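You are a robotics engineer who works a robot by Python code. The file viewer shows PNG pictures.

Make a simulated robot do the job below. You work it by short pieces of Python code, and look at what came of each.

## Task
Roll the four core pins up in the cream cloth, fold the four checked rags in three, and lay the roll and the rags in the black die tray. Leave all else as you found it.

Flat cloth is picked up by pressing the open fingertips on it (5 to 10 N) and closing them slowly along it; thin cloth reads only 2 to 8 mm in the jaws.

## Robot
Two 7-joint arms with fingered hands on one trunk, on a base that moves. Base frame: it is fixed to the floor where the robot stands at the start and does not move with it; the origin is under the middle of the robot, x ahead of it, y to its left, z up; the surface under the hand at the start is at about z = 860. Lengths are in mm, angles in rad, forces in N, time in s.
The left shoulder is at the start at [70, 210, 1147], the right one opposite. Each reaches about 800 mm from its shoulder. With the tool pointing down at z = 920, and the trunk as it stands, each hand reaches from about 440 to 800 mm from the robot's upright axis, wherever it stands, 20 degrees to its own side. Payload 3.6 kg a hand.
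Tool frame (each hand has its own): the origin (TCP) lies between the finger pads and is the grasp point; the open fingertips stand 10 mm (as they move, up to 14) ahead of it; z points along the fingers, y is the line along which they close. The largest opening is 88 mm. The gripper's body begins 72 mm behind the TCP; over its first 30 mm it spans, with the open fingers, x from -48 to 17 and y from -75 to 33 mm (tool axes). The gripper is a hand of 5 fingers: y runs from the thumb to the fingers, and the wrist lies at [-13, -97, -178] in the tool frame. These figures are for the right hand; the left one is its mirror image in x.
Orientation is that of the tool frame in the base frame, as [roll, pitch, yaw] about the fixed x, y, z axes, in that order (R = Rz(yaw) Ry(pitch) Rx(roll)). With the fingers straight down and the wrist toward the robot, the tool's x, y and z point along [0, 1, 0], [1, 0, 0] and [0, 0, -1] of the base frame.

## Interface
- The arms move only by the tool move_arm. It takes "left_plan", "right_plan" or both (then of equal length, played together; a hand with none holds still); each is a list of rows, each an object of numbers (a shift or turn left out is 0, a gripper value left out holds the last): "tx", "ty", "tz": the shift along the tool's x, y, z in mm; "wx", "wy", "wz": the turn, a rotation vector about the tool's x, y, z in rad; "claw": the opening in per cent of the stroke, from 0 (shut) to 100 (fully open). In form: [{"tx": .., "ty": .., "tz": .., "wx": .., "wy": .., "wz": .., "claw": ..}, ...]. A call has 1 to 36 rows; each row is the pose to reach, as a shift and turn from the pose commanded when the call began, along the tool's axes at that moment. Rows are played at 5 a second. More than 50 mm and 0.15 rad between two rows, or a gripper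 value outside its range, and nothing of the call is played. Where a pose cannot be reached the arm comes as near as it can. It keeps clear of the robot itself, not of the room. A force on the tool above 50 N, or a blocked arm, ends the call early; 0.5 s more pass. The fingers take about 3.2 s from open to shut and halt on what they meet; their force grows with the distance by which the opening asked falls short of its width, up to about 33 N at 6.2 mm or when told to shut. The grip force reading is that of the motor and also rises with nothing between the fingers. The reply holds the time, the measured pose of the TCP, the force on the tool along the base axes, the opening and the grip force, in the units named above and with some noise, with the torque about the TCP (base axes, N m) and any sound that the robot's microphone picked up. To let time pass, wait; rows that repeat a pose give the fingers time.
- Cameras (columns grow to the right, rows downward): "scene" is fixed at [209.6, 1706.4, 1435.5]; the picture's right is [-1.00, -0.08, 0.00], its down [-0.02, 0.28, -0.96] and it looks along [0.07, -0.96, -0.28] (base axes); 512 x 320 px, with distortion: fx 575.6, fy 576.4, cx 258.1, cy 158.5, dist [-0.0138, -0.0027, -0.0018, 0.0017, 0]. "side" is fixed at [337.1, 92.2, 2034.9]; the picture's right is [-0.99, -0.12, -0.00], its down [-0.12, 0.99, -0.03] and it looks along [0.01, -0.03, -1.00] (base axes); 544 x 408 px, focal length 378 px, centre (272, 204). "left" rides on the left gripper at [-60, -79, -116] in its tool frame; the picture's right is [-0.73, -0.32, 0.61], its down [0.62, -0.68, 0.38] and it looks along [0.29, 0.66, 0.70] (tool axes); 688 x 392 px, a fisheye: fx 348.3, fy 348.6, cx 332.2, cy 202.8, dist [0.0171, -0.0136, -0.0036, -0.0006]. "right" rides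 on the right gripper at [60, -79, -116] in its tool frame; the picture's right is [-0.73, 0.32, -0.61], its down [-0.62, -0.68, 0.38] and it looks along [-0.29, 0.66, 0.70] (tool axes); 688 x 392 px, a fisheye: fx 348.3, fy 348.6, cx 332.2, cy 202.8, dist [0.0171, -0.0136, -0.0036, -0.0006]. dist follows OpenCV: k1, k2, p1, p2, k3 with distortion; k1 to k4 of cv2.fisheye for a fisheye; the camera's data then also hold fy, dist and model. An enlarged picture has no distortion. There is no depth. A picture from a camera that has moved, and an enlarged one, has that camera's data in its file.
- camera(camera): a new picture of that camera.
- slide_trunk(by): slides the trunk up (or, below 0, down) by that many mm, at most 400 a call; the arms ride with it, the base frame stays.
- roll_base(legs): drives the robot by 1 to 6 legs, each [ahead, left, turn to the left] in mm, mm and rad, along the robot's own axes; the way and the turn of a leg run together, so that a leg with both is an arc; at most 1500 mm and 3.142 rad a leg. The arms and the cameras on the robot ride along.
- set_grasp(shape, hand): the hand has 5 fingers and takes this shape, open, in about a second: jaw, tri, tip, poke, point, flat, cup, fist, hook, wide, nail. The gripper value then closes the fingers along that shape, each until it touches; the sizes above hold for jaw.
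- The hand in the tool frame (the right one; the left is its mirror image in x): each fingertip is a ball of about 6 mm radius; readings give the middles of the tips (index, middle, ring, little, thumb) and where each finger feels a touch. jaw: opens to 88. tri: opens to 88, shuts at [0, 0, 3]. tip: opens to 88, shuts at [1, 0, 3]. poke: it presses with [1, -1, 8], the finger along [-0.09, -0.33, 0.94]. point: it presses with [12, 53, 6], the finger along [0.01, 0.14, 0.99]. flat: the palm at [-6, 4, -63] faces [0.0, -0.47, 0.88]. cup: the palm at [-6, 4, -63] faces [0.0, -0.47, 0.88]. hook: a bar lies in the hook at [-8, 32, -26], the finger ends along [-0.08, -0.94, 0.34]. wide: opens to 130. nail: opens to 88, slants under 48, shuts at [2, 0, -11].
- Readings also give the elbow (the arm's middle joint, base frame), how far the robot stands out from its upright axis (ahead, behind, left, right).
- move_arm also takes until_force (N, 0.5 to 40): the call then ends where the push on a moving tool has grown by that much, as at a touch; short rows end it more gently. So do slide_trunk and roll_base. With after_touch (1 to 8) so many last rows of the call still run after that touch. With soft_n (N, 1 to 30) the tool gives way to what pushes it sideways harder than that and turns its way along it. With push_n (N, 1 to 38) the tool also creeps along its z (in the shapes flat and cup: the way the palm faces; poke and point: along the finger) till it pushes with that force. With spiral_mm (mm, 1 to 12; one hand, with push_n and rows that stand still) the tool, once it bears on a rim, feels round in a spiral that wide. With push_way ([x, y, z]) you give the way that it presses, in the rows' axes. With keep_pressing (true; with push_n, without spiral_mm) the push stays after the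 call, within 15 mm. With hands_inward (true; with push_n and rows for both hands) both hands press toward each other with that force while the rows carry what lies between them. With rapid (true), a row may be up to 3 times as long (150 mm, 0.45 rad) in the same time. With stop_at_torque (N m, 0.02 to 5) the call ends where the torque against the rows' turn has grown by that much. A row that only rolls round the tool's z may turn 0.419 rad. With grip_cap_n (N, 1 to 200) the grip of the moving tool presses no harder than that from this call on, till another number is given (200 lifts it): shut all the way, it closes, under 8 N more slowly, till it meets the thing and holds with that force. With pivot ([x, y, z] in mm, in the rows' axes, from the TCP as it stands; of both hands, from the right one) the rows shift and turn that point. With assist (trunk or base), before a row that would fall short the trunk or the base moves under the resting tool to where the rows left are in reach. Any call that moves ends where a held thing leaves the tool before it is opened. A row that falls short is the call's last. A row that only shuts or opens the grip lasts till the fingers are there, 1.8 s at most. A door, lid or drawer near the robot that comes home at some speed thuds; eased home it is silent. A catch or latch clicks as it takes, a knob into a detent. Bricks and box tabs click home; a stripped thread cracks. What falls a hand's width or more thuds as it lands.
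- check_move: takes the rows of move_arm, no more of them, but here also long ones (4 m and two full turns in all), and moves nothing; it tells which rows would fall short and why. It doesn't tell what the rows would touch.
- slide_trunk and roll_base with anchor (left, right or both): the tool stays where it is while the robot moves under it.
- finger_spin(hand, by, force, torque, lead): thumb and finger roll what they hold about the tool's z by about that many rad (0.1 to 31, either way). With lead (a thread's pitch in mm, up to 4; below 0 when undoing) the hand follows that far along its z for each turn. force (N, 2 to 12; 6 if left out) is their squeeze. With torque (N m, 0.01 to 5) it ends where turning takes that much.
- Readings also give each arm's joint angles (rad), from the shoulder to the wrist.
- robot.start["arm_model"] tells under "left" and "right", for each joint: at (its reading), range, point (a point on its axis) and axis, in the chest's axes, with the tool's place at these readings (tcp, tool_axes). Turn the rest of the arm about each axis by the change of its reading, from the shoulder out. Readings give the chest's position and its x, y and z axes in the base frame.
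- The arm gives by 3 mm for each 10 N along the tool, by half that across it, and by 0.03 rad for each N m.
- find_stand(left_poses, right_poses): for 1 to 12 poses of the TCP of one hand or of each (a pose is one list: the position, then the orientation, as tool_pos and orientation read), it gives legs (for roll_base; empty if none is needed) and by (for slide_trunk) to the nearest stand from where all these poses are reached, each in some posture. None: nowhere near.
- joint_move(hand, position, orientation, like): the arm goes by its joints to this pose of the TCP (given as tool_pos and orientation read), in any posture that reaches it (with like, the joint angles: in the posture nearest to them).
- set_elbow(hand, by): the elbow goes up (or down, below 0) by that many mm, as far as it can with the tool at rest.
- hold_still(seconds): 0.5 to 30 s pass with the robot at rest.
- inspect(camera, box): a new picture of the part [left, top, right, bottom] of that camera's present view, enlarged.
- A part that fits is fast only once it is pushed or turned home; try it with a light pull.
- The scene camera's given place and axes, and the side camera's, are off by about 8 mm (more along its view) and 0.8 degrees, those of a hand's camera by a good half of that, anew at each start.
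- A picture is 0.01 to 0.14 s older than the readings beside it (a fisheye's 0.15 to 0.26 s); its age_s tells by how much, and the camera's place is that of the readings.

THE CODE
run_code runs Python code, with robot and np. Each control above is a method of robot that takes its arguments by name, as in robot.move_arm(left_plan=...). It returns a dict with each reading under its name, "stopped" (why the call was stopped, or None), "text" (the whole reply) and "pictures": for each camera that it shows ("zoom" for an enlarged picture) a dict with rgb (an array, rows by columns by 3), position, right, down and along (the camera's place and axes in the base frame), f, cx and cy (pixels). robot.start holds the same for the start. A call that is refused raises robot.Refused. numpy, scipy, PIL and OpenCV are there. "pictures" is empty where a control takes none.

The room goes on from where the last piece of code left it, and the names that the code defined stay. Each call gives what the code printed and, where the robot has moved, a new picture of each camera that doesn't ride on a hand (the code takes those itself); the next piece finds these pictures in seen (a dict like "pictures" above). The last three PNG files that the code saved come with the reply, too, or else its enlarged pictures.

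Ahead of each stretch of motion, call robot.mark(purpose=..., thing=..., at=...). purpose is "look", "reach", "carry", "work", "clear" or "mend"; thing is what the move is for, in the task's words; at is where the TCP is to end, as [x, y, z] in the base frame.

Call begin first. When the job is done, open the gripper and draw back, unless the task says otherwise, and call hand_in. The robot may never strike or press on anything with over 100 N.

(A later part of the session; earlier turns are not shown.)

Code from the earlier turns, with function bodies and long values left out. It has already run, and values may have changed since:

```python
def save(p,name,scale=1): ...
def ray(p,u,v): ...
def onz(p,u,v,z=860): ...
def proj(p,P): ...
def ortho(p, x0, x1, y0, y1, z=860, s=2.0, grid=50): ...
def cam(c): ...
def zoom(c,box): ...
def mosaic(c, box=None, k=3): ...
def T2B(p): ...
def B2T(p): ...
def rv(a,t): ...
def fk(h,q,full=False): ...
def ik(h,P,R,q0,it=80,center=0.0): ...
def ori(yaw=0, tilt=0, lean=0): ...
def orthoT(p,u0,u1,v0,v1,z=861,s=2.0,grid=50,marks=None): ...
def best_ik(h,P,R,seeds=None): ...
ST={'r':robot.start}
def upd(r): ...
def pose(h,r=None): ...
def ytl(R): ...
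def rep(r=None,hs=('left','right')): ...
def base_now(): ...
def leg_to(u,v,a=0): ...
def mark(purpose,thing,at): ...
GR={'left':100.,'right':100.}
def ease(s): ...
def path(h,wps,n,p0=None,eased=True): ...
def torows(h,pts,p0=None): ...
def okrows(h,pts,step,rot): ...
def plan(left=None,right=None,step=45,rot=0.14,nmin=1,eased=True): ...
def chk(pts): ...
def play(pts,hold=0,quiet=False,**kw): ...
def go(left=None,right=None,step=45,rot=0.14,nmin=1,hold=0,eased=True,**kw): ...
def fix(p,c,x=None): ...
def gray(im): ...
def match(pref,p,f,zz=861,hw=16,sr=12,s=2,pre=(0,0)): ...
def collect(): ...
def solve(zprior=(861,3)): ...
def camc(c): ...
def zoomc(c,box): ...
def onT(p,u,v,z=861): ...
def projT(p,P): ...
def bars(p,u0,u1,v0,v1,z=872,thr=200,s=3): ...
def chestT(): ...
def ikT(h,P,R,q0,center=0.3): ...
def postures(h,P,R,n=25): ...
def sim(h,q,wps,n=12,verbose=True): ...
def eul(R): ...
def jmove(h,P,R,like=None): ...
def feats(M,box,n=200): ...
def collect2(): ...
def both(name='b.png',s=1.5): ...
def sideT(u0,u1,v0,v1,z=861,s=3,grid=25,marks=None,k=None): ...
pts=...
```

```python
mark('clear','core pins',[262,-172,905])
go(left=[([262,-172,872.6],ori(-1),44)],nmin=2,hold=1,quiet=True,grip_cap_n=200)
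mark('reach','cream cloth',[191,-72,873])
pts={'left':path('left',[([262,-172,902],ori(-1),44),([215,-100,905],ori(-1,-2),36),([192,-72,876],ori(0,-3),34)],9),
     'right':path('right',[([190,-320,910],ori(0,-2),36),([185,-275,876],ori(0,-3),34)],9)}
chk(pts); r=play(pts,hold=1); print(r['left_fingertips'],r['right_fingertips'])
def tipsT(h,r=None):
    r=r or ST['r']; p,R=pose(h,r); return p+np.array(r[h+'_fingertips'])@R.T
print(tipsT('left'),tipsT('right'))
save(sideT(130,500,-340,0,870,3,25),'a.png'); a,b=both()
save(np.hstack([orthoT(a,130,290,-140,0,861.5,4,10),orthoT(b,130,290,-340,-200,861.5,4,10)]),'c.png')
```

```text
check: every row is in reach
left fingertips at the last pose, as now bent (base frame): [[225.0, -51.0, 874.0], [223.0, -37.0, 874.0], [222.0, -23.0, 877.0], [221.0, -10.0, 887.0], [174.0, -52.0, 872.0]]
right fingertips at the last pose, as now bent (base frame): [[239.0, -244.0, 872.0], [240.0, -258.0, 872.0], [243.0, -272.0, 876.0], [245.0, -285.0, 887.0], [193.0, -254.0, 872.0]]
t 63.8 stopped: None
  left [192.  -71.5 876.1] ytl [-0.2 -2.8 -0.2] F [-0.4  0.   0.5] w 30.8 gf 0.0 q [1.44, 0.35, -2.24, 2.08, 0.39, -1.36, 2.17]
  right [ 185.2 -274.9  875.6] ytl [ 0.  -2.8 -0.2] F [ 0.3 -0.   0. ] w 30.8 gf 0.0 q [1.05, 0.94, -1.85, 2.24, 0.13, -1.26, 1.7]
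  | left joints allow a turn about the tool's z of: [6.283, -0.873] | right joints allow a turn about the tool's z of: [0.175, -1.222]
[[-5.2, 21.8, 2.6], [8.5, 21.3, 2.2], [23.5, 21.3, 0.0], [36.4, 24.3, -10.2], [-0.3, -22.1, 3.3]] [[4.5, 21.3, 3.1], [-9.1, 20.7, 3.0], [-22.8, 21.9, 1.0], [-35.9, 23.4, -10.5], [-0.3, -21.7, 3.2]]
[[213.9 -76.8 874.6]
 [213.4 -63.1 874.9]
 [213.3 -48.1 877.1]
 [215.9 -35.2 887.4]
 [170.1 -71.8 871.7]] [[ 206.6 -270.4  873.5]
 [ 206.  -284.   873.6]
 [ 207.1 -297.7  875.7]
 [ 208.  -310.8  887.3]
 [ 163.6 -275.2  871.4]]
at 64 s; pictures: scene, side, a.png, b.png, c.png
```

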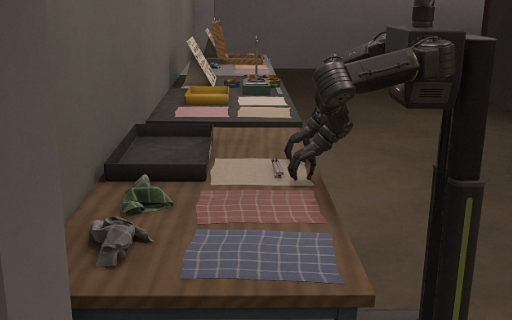

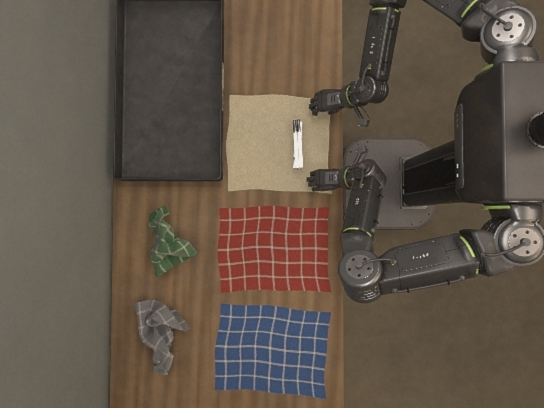

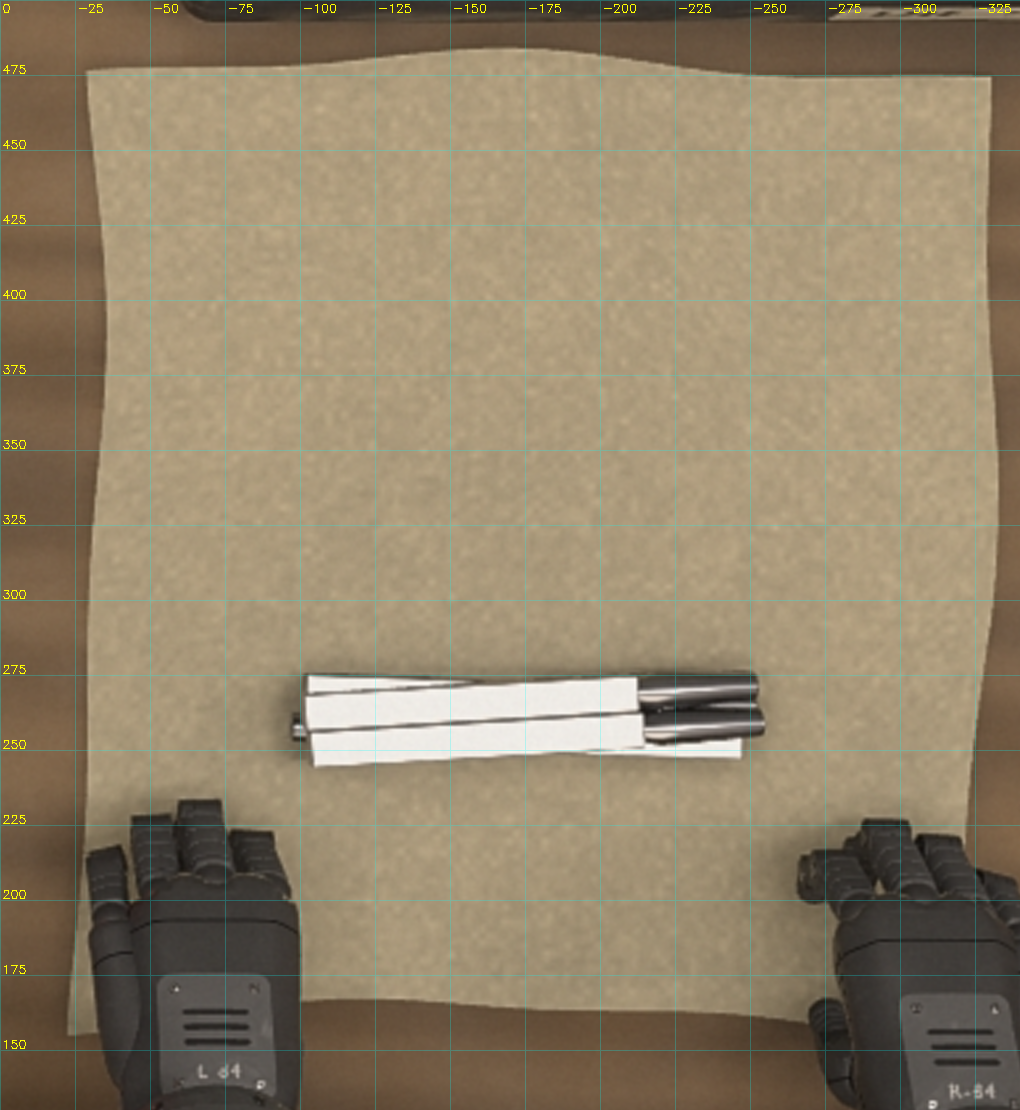

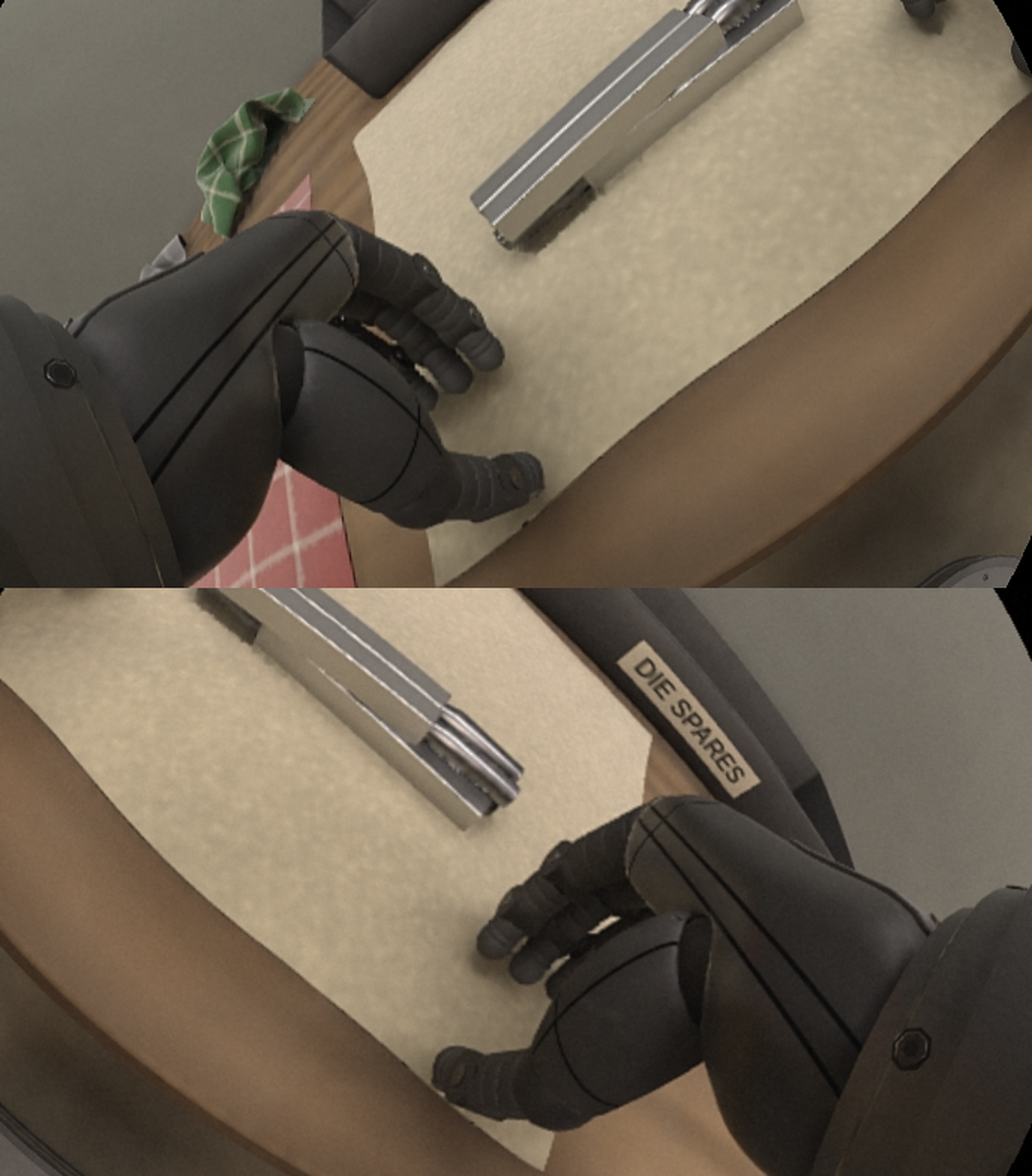

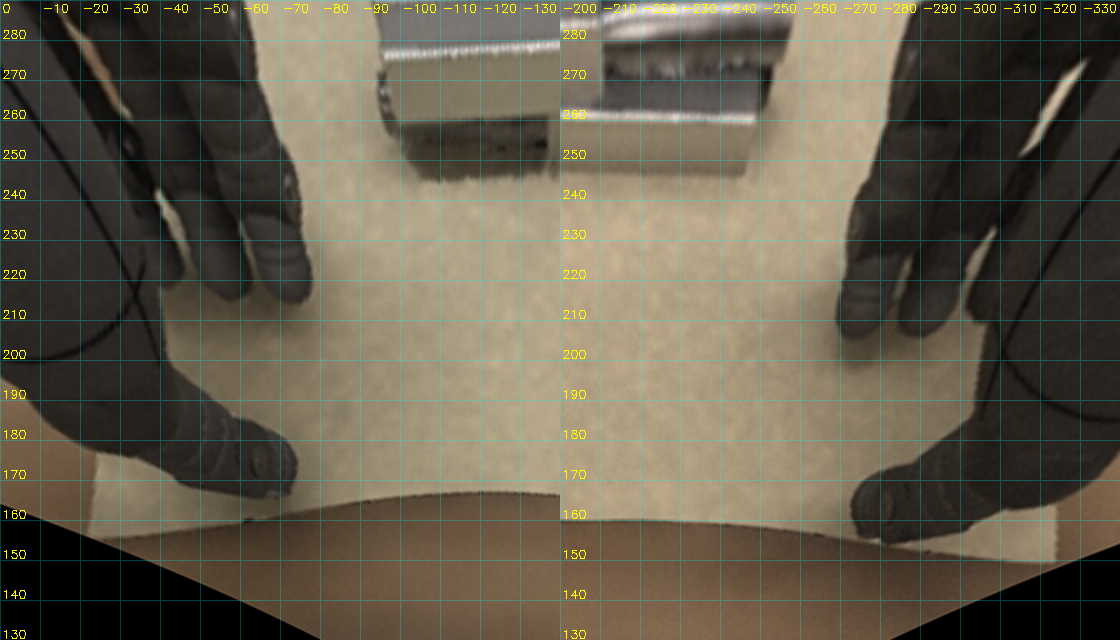

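```python
def pinch(spec,push=7,nclose=8,npress=4,shift=1.0,end=0):
    # spec: {hand:(pos,R)} pose at the touch; shift>0 keeps the fingers still, <0 the thumb
    pts={}
    for h,(P,R) in spec.items():
        P=np.array(P,float); c0=GR[h]; sh=shift[h] if isinstance(shift,dict) else shift
        y=R[:,1].copy(); y[2]=0; y/=np.linalg.norm(y)
        rows=[(P,R,c0)]*npress
        for k in range(1,nclose+1):
            c=c0+(end-c0)*k/nclose
            rows.append((P+y*sh*(c0-max(c,3))*0.88/2,R,c))
        pts[h]=rows
    return play(pts,hold=2,push_n=push)
mark('reach','cream cloth',[205,-72,871])
r=pinch({'left':([192,-72,872],ori(0,-1)),'right':([184.5,-275,872],ori(0,-1))})
print(tipsT('left'),tipsT('right'))
save(sideT(130,330,-340,0,870,4,25),'a.png'); a,b=both()
save(zoom('scene',[245,145,331,199]),'c.png',2)
```

```text
t 67.2 stopped: None
  left [205.2 -71.5 869.8] ytl [ 0.2 -1.2  0.2] F [-1.   1.5  7.9] w 1.6 gf 32.9 q [1.44, 0.35, -2.22, 2.01, 0.44, -1.31, 2.12]
  right [ 198.6 -274.3  869. ] ytl [ 0.  -1.5 -0. ] F [-0.3  0.5  7.3] w 3.8 gf 14.5 q [1.06, 0.92, -1.83, 2.17, 0.19, -1.22, 1.66]
  | left_mean force: [-1.78, 0.91, 7.85] | right_mean force: [-1.36, 1.01, 6.8] | left joints allow a turn about the tool's z of: [6.283, -1.222] | right joints allow a turn about the tool's z of: [0.175, -1.222]
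[[211.7 -76.8 866.1]
 [209.7 -66.2 867.4]
 [207.3 -47.9 869.3]
 [209.5 -35.8 879.7]
 [206.5 -74.1 870.7]] [[ 203.8 -268.1  867.2]
 [ 205.  -283.3  866.5]
 [ 200.3 -297.2  869.5]
 [ 202.7 -309.7  878.8]
 [ 197.8 -273.3  869. ]]
at 67 s; pictures: scene, side, a.png, b.png, c.png
```

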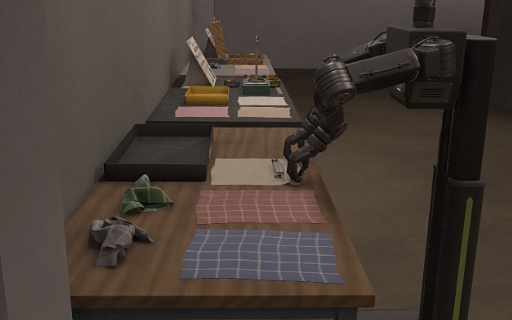

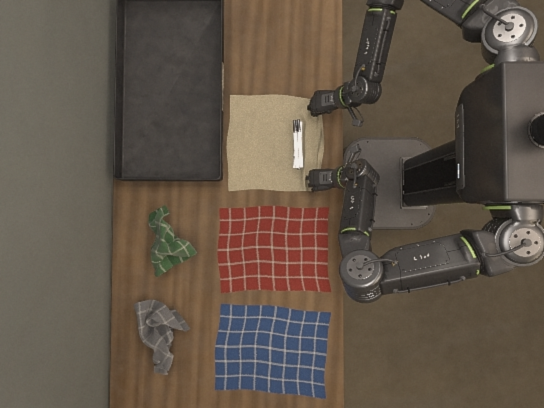

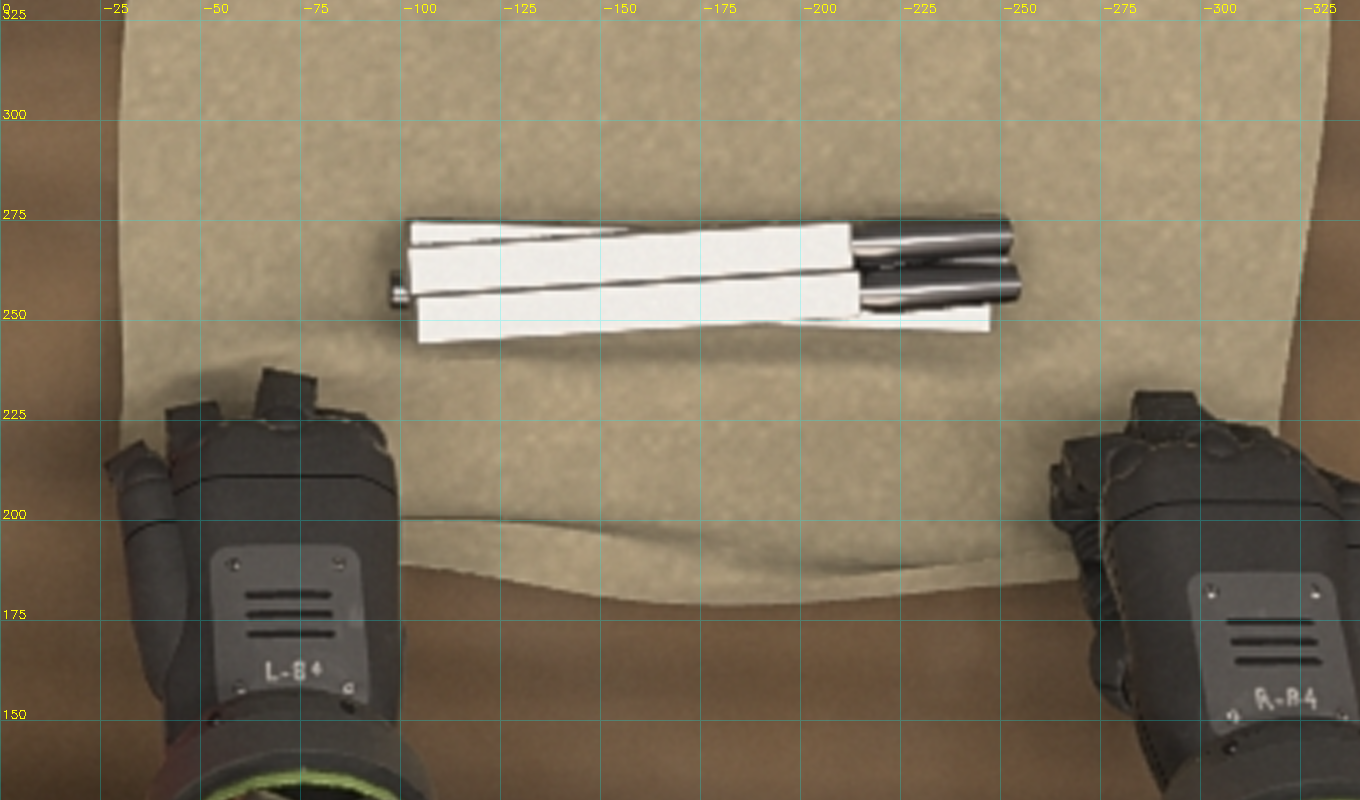

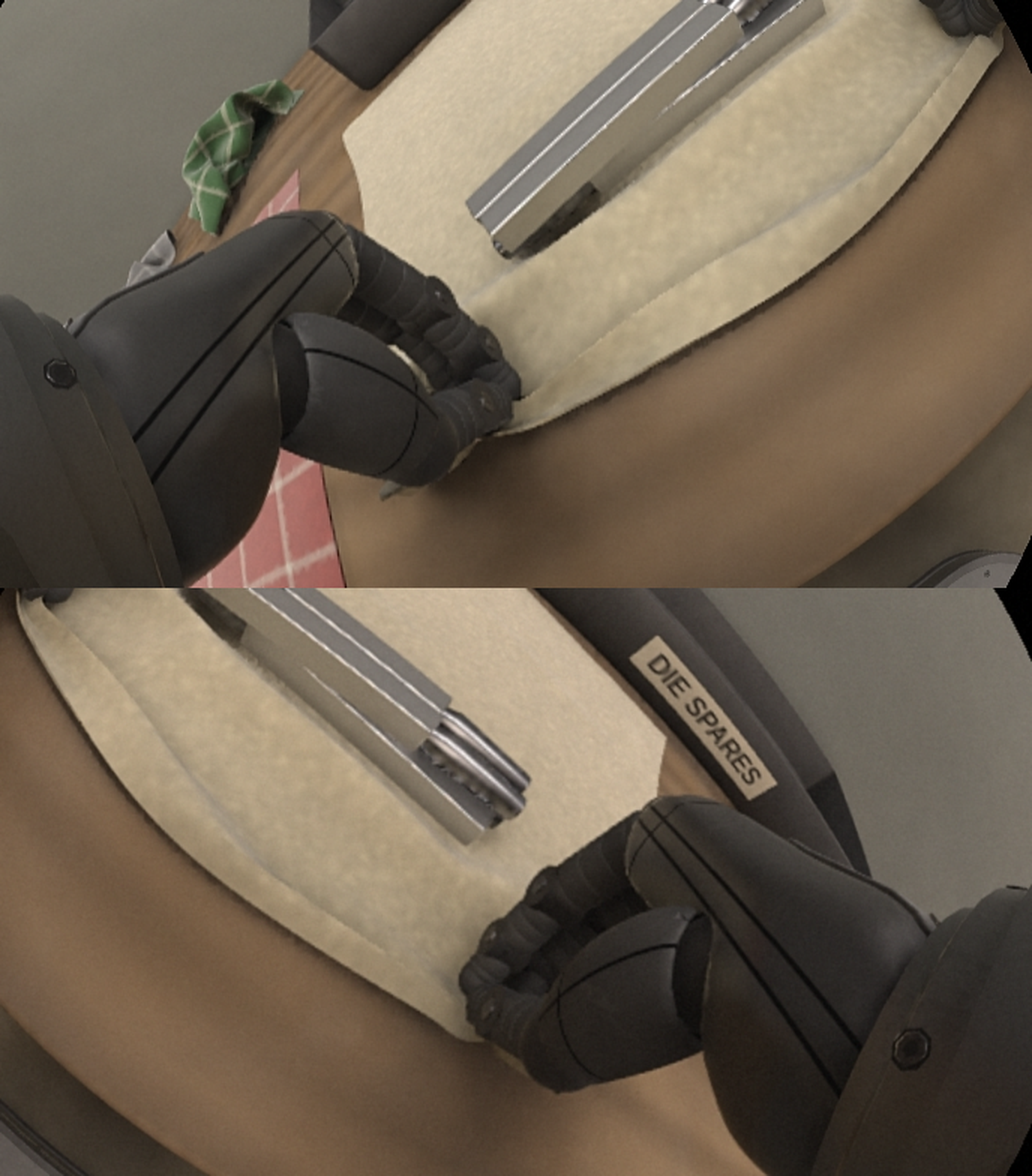

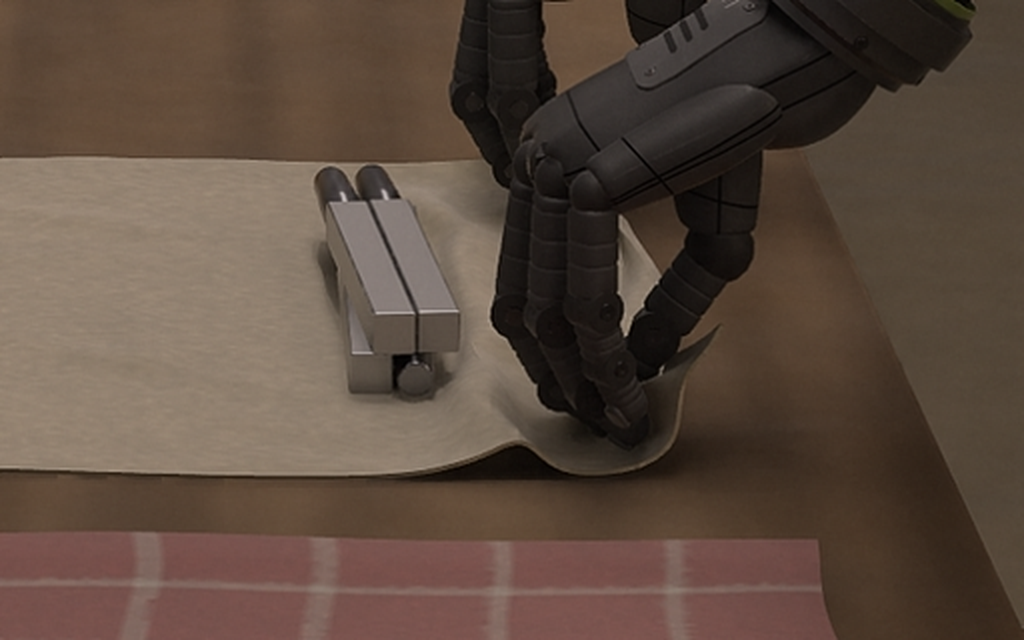

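```python
mark('work','cream cloth',[222,-72,895])
r=go(left=[([222,-72,896],ori(0,12))],right=[([216,-275,896],ori(0,12))],step=9,nmin=4)
print(tipsT('left'),tipsT('right'))
save(sideT(130,330,-340,0,870,4,25),'a.png'); a,b=both()
save(zoom('scene',[245,140,331,194]),'c.png',2)
```

```text
t 68.9 stopped: None
  left [222.1 -72.3 893.2] ytl [-0.1 12.2 -0. ] F [-1.  -0.4  0.3] w 0.9 gf 32.8 q [1.54, 0.38, -2.14, 1.92, 0.83, -1.11, 1.85]
  right [ 216.1 -275.2  892.4] ytl [-0.2 12.4  0.2] F [ 0.7  0.8 -0.2] w 0.0 gf 15.6 q [1.2, 0.89, -1.76, 2.07, 0.67, -1.18, 1.43]
  | left joints allow a turn about the tool's z of: [0.873, -1.571] | right joints allow a turn about the tool's z of: [1.92, -0.873]
[[227.8 -78.3 887.8]
 [226.8 -66.2 889.1]
 [222.9 -49.5 892.7]
 [227.7 -36.8 901.8]
 [227.  -75.2 894.1]] [[ 219.9 -272.6  888.3]
 [ 220.5 -285.1  887.5]
 [ 216.6 -298.4  892.9]
 [ 220.  -311.5  902.1]
 [ 217.3 -276.8  892. ]]
at 69 s; pictures: scene, side, a.png, b.png, c.png
```

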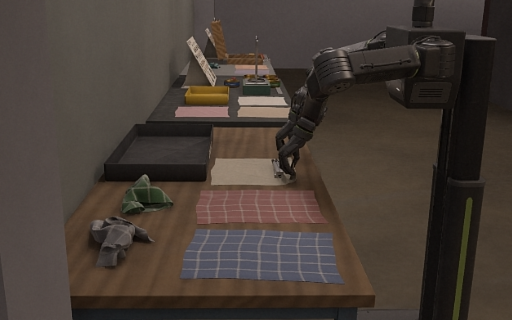

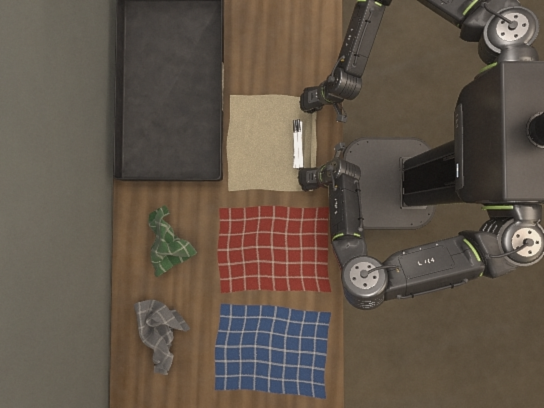

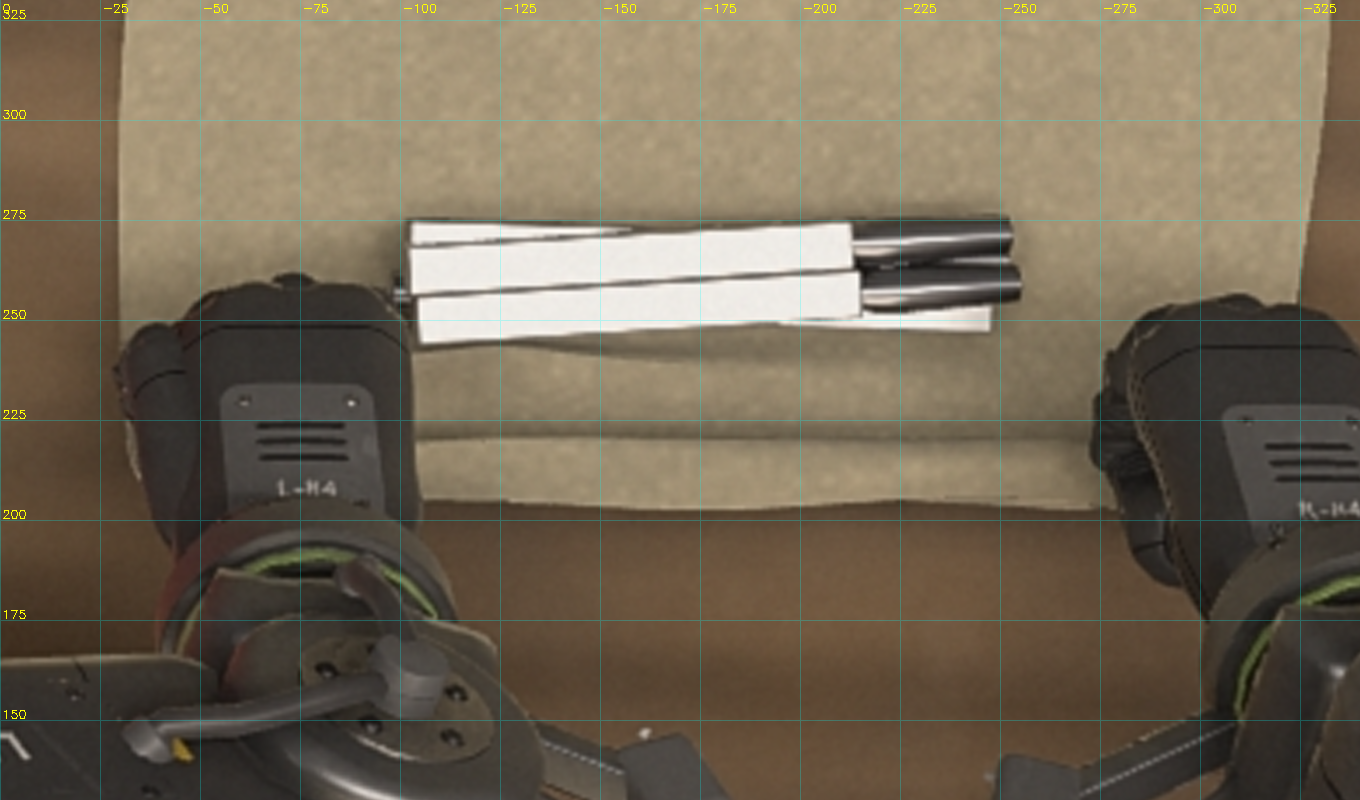

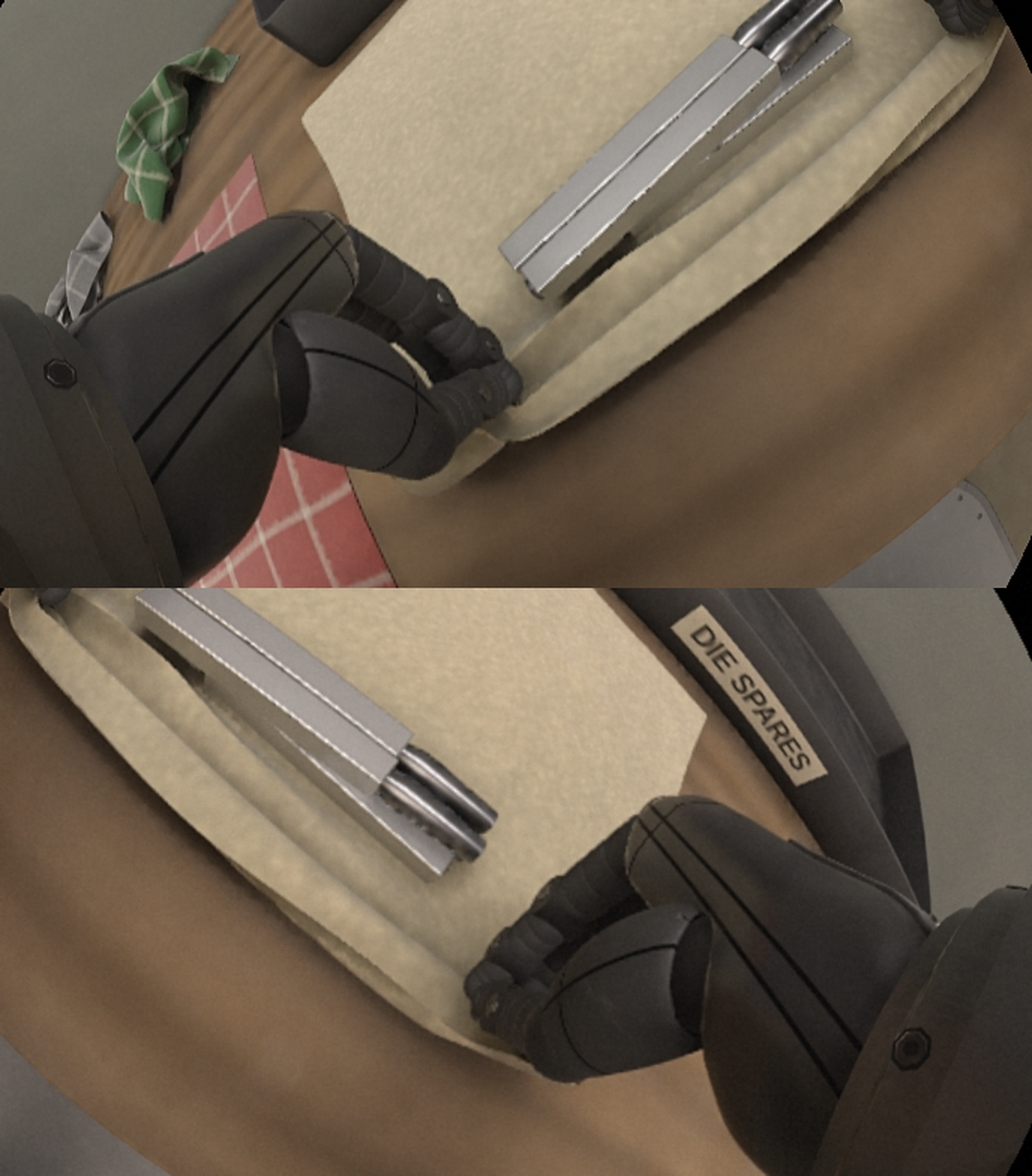

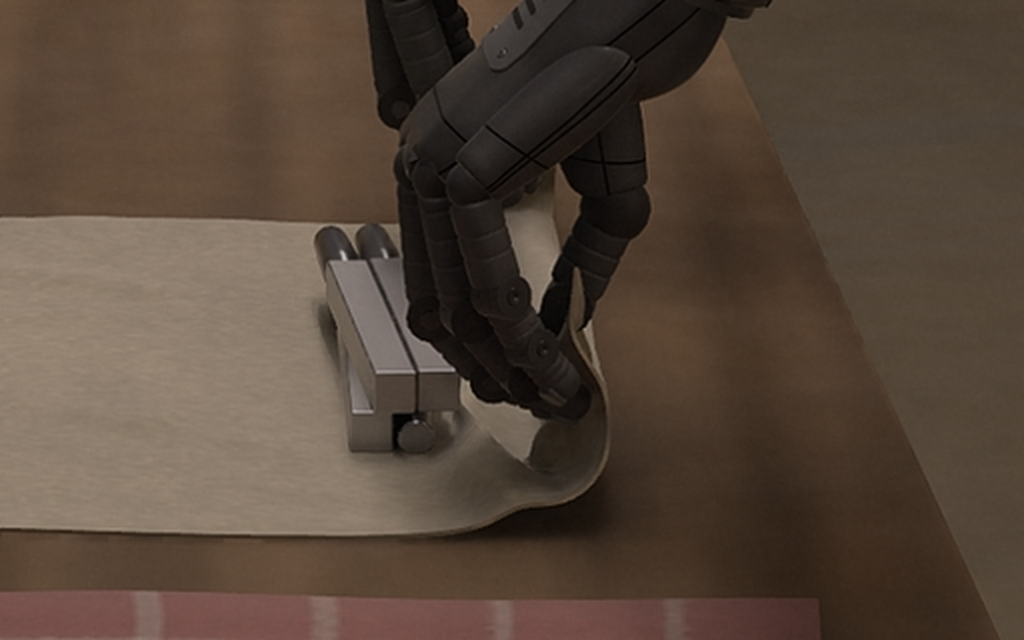

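```python
def scz(P,w=86,name=None,s=2):
    p=fix(robot.start['pictures']['scene'],'scene'); uv=projT(p,P)[0]; h=w*0.625
    l=np.clip(uv[0]-w/2,0,512-w); t=np.clip(uv[1]-h/2,0,320-h)
    z=zoomc('scene',[l,t,l+w,t+h])
    if name: save(z,name,s)
    return z
mark('work','cream cloth',[268,-72,915])
r=go(left=[([238,-72,914],ori(0,20)),([268,-72,916],ori(0,32))],right=[([234,-275,914],ori(0,20)),([266,-275,916],ori(0,32))],step=12,nmin=6)
save(sideT(180,380,-340,0,885,4,25),'a.png'); a,b=both(); z=scz([265,-120,895],name='c.png')
```

```text
t 71.4 stopped: None
  left [268.1 -72.  916. ] ytl [-0.1 32.  -0.1] F [-2. -1.  1.] w 0.8 gf 33.3 q [1.57, 0.33, -2.04, 1.51, 1.5, -1.07, 1.23]
  right [ 266.1 -275.3  916. ] ytl [-0.2 31.8  0. ] F [ 0.3  1.6 -0.6] w 0.0 gf 14.8 q [1.36, 0.72, -1.74, 1.66, 1.3, -1.23, 1.01]
  | left joints allow a turn about the tool's z of: [1.571, -1.047] | right joints allow a turn about the tool's z of: [1.222, -1.571]
at 72 s; pictures: scene, side, a.png, b.png, c.png
```

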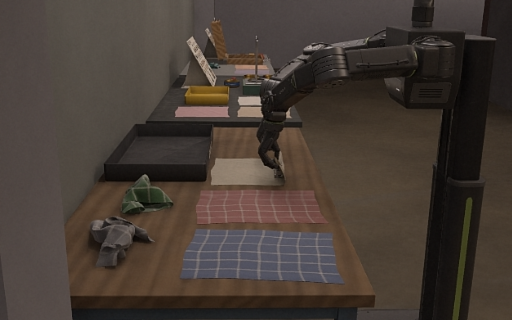

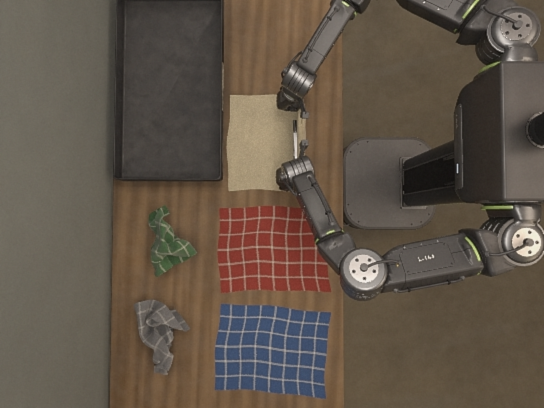

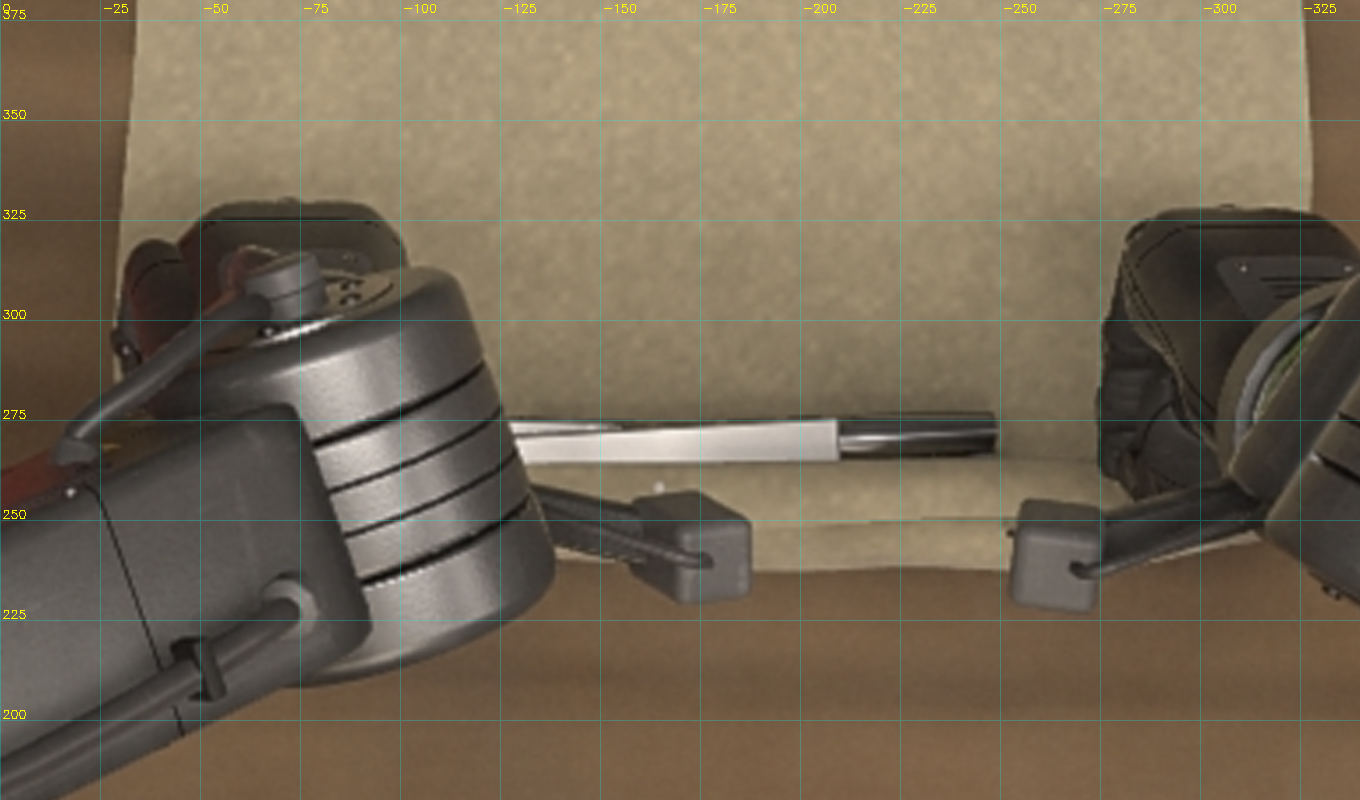

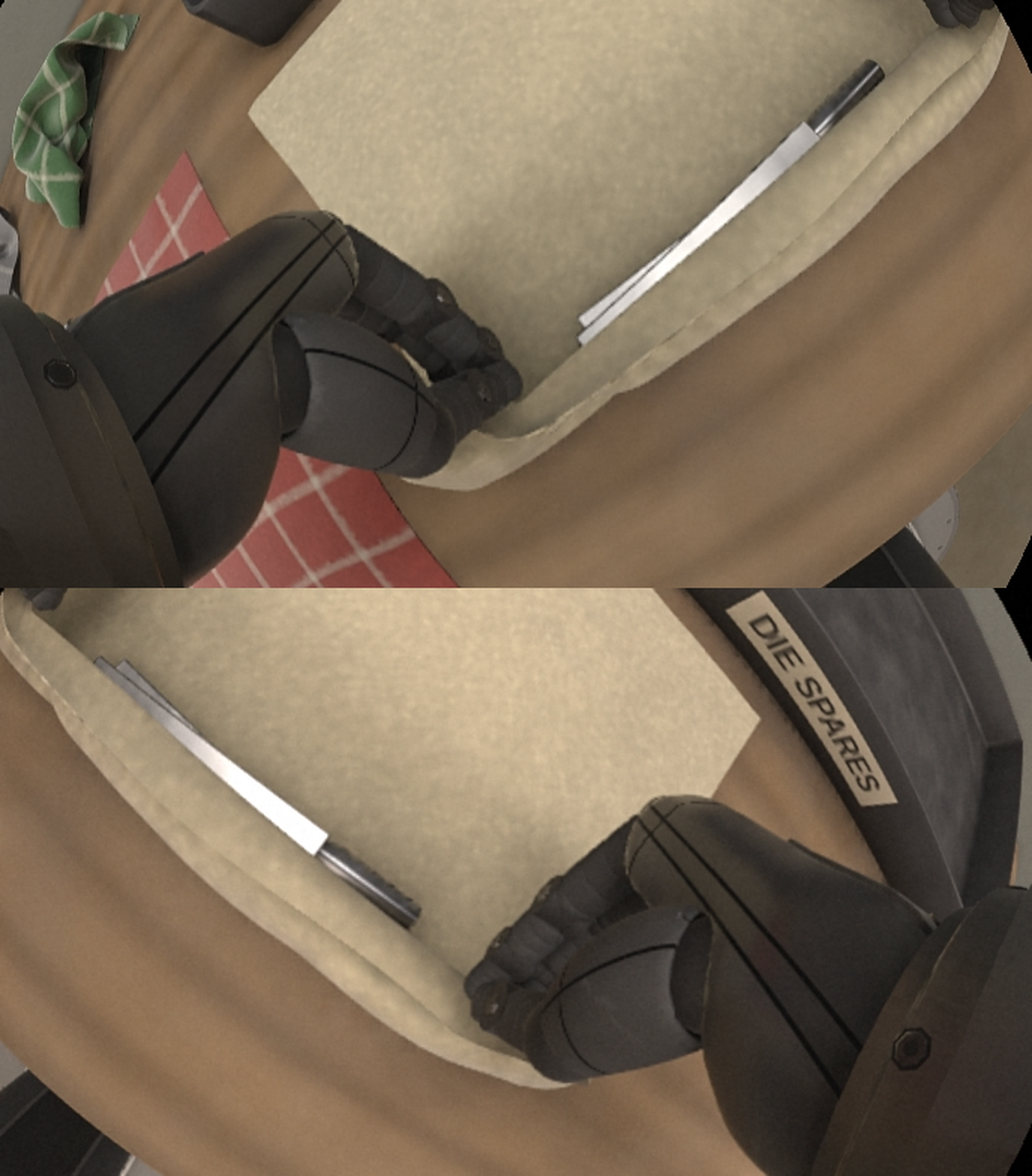

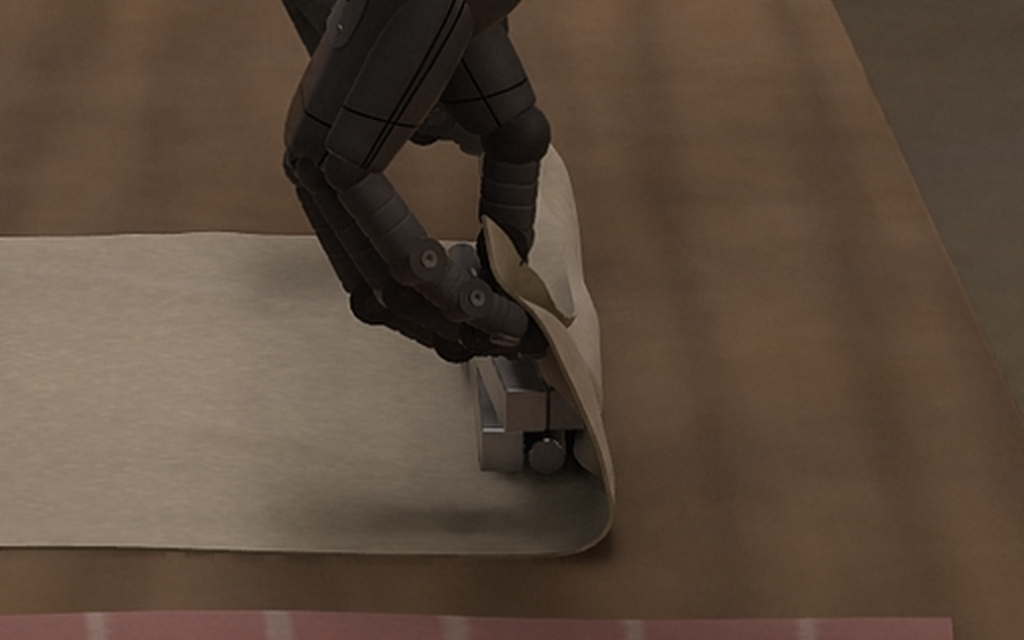

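```python
mark('work','cream cloth',[295,-72,896])
pl=plan(left=[([286,-72,908],ori(0,45)),([296,-72,896],ori(0,58))],right=[([286,-275,908],ori(0,45)),([298,-275,896],ori(0,58))],step=12,nmin=5); chk(pl)
r=play(pl)
save(sideT(180,380,-340,0,885,4,25),'a.png'); a,b=both(); z=scz([285,-120,895],name='c.png')
```

```text
check: every row is in reach
left fingertips at the last pose, as now bent (base frame): [[304.0, -43.0, 888.0], [303.0, -31.0, 889.0], [301.0, -14.0, 895.0], [308.0, 0.0, 899.0], [307.0, -40.0, 893.0]]
right fingertips at the last pose, as now bent (base frame): [[328.0, -236.0, 890.0], [330.0, -248.0, 890.0], [331.0, -261.0, 896.0], [342.0, -273.0, 900.0], [329.0, -240.0, 895.0]]
t 74.3 stopped: None
  left [298.3 -72.7 895.1] ytl [-0.1 57.7 -0.1] F [-3.5 -1.   1.3] w 0.4 gf 32.6 q [1.41, -0.13, -2.48, 0.46, 2.51, -1.4, 0.4]
  right [ 297.6 -275.4  896.4] ytl [-0.1 58.  -0.2] F [ 0.1  2.1 -1.3] w 0.0 gf 15.5 q [1.42, 0.27, -2.11, 0.78, 2.06, -1.4, 0.41]
  | left joints allow a turn about the tool's z of: [0.524, 0.0] | right joints allow a turn about the tool's z of: [0.349, -0.524]
at 74 s; pictures: scene, side, a.png, b.png, c.png
```

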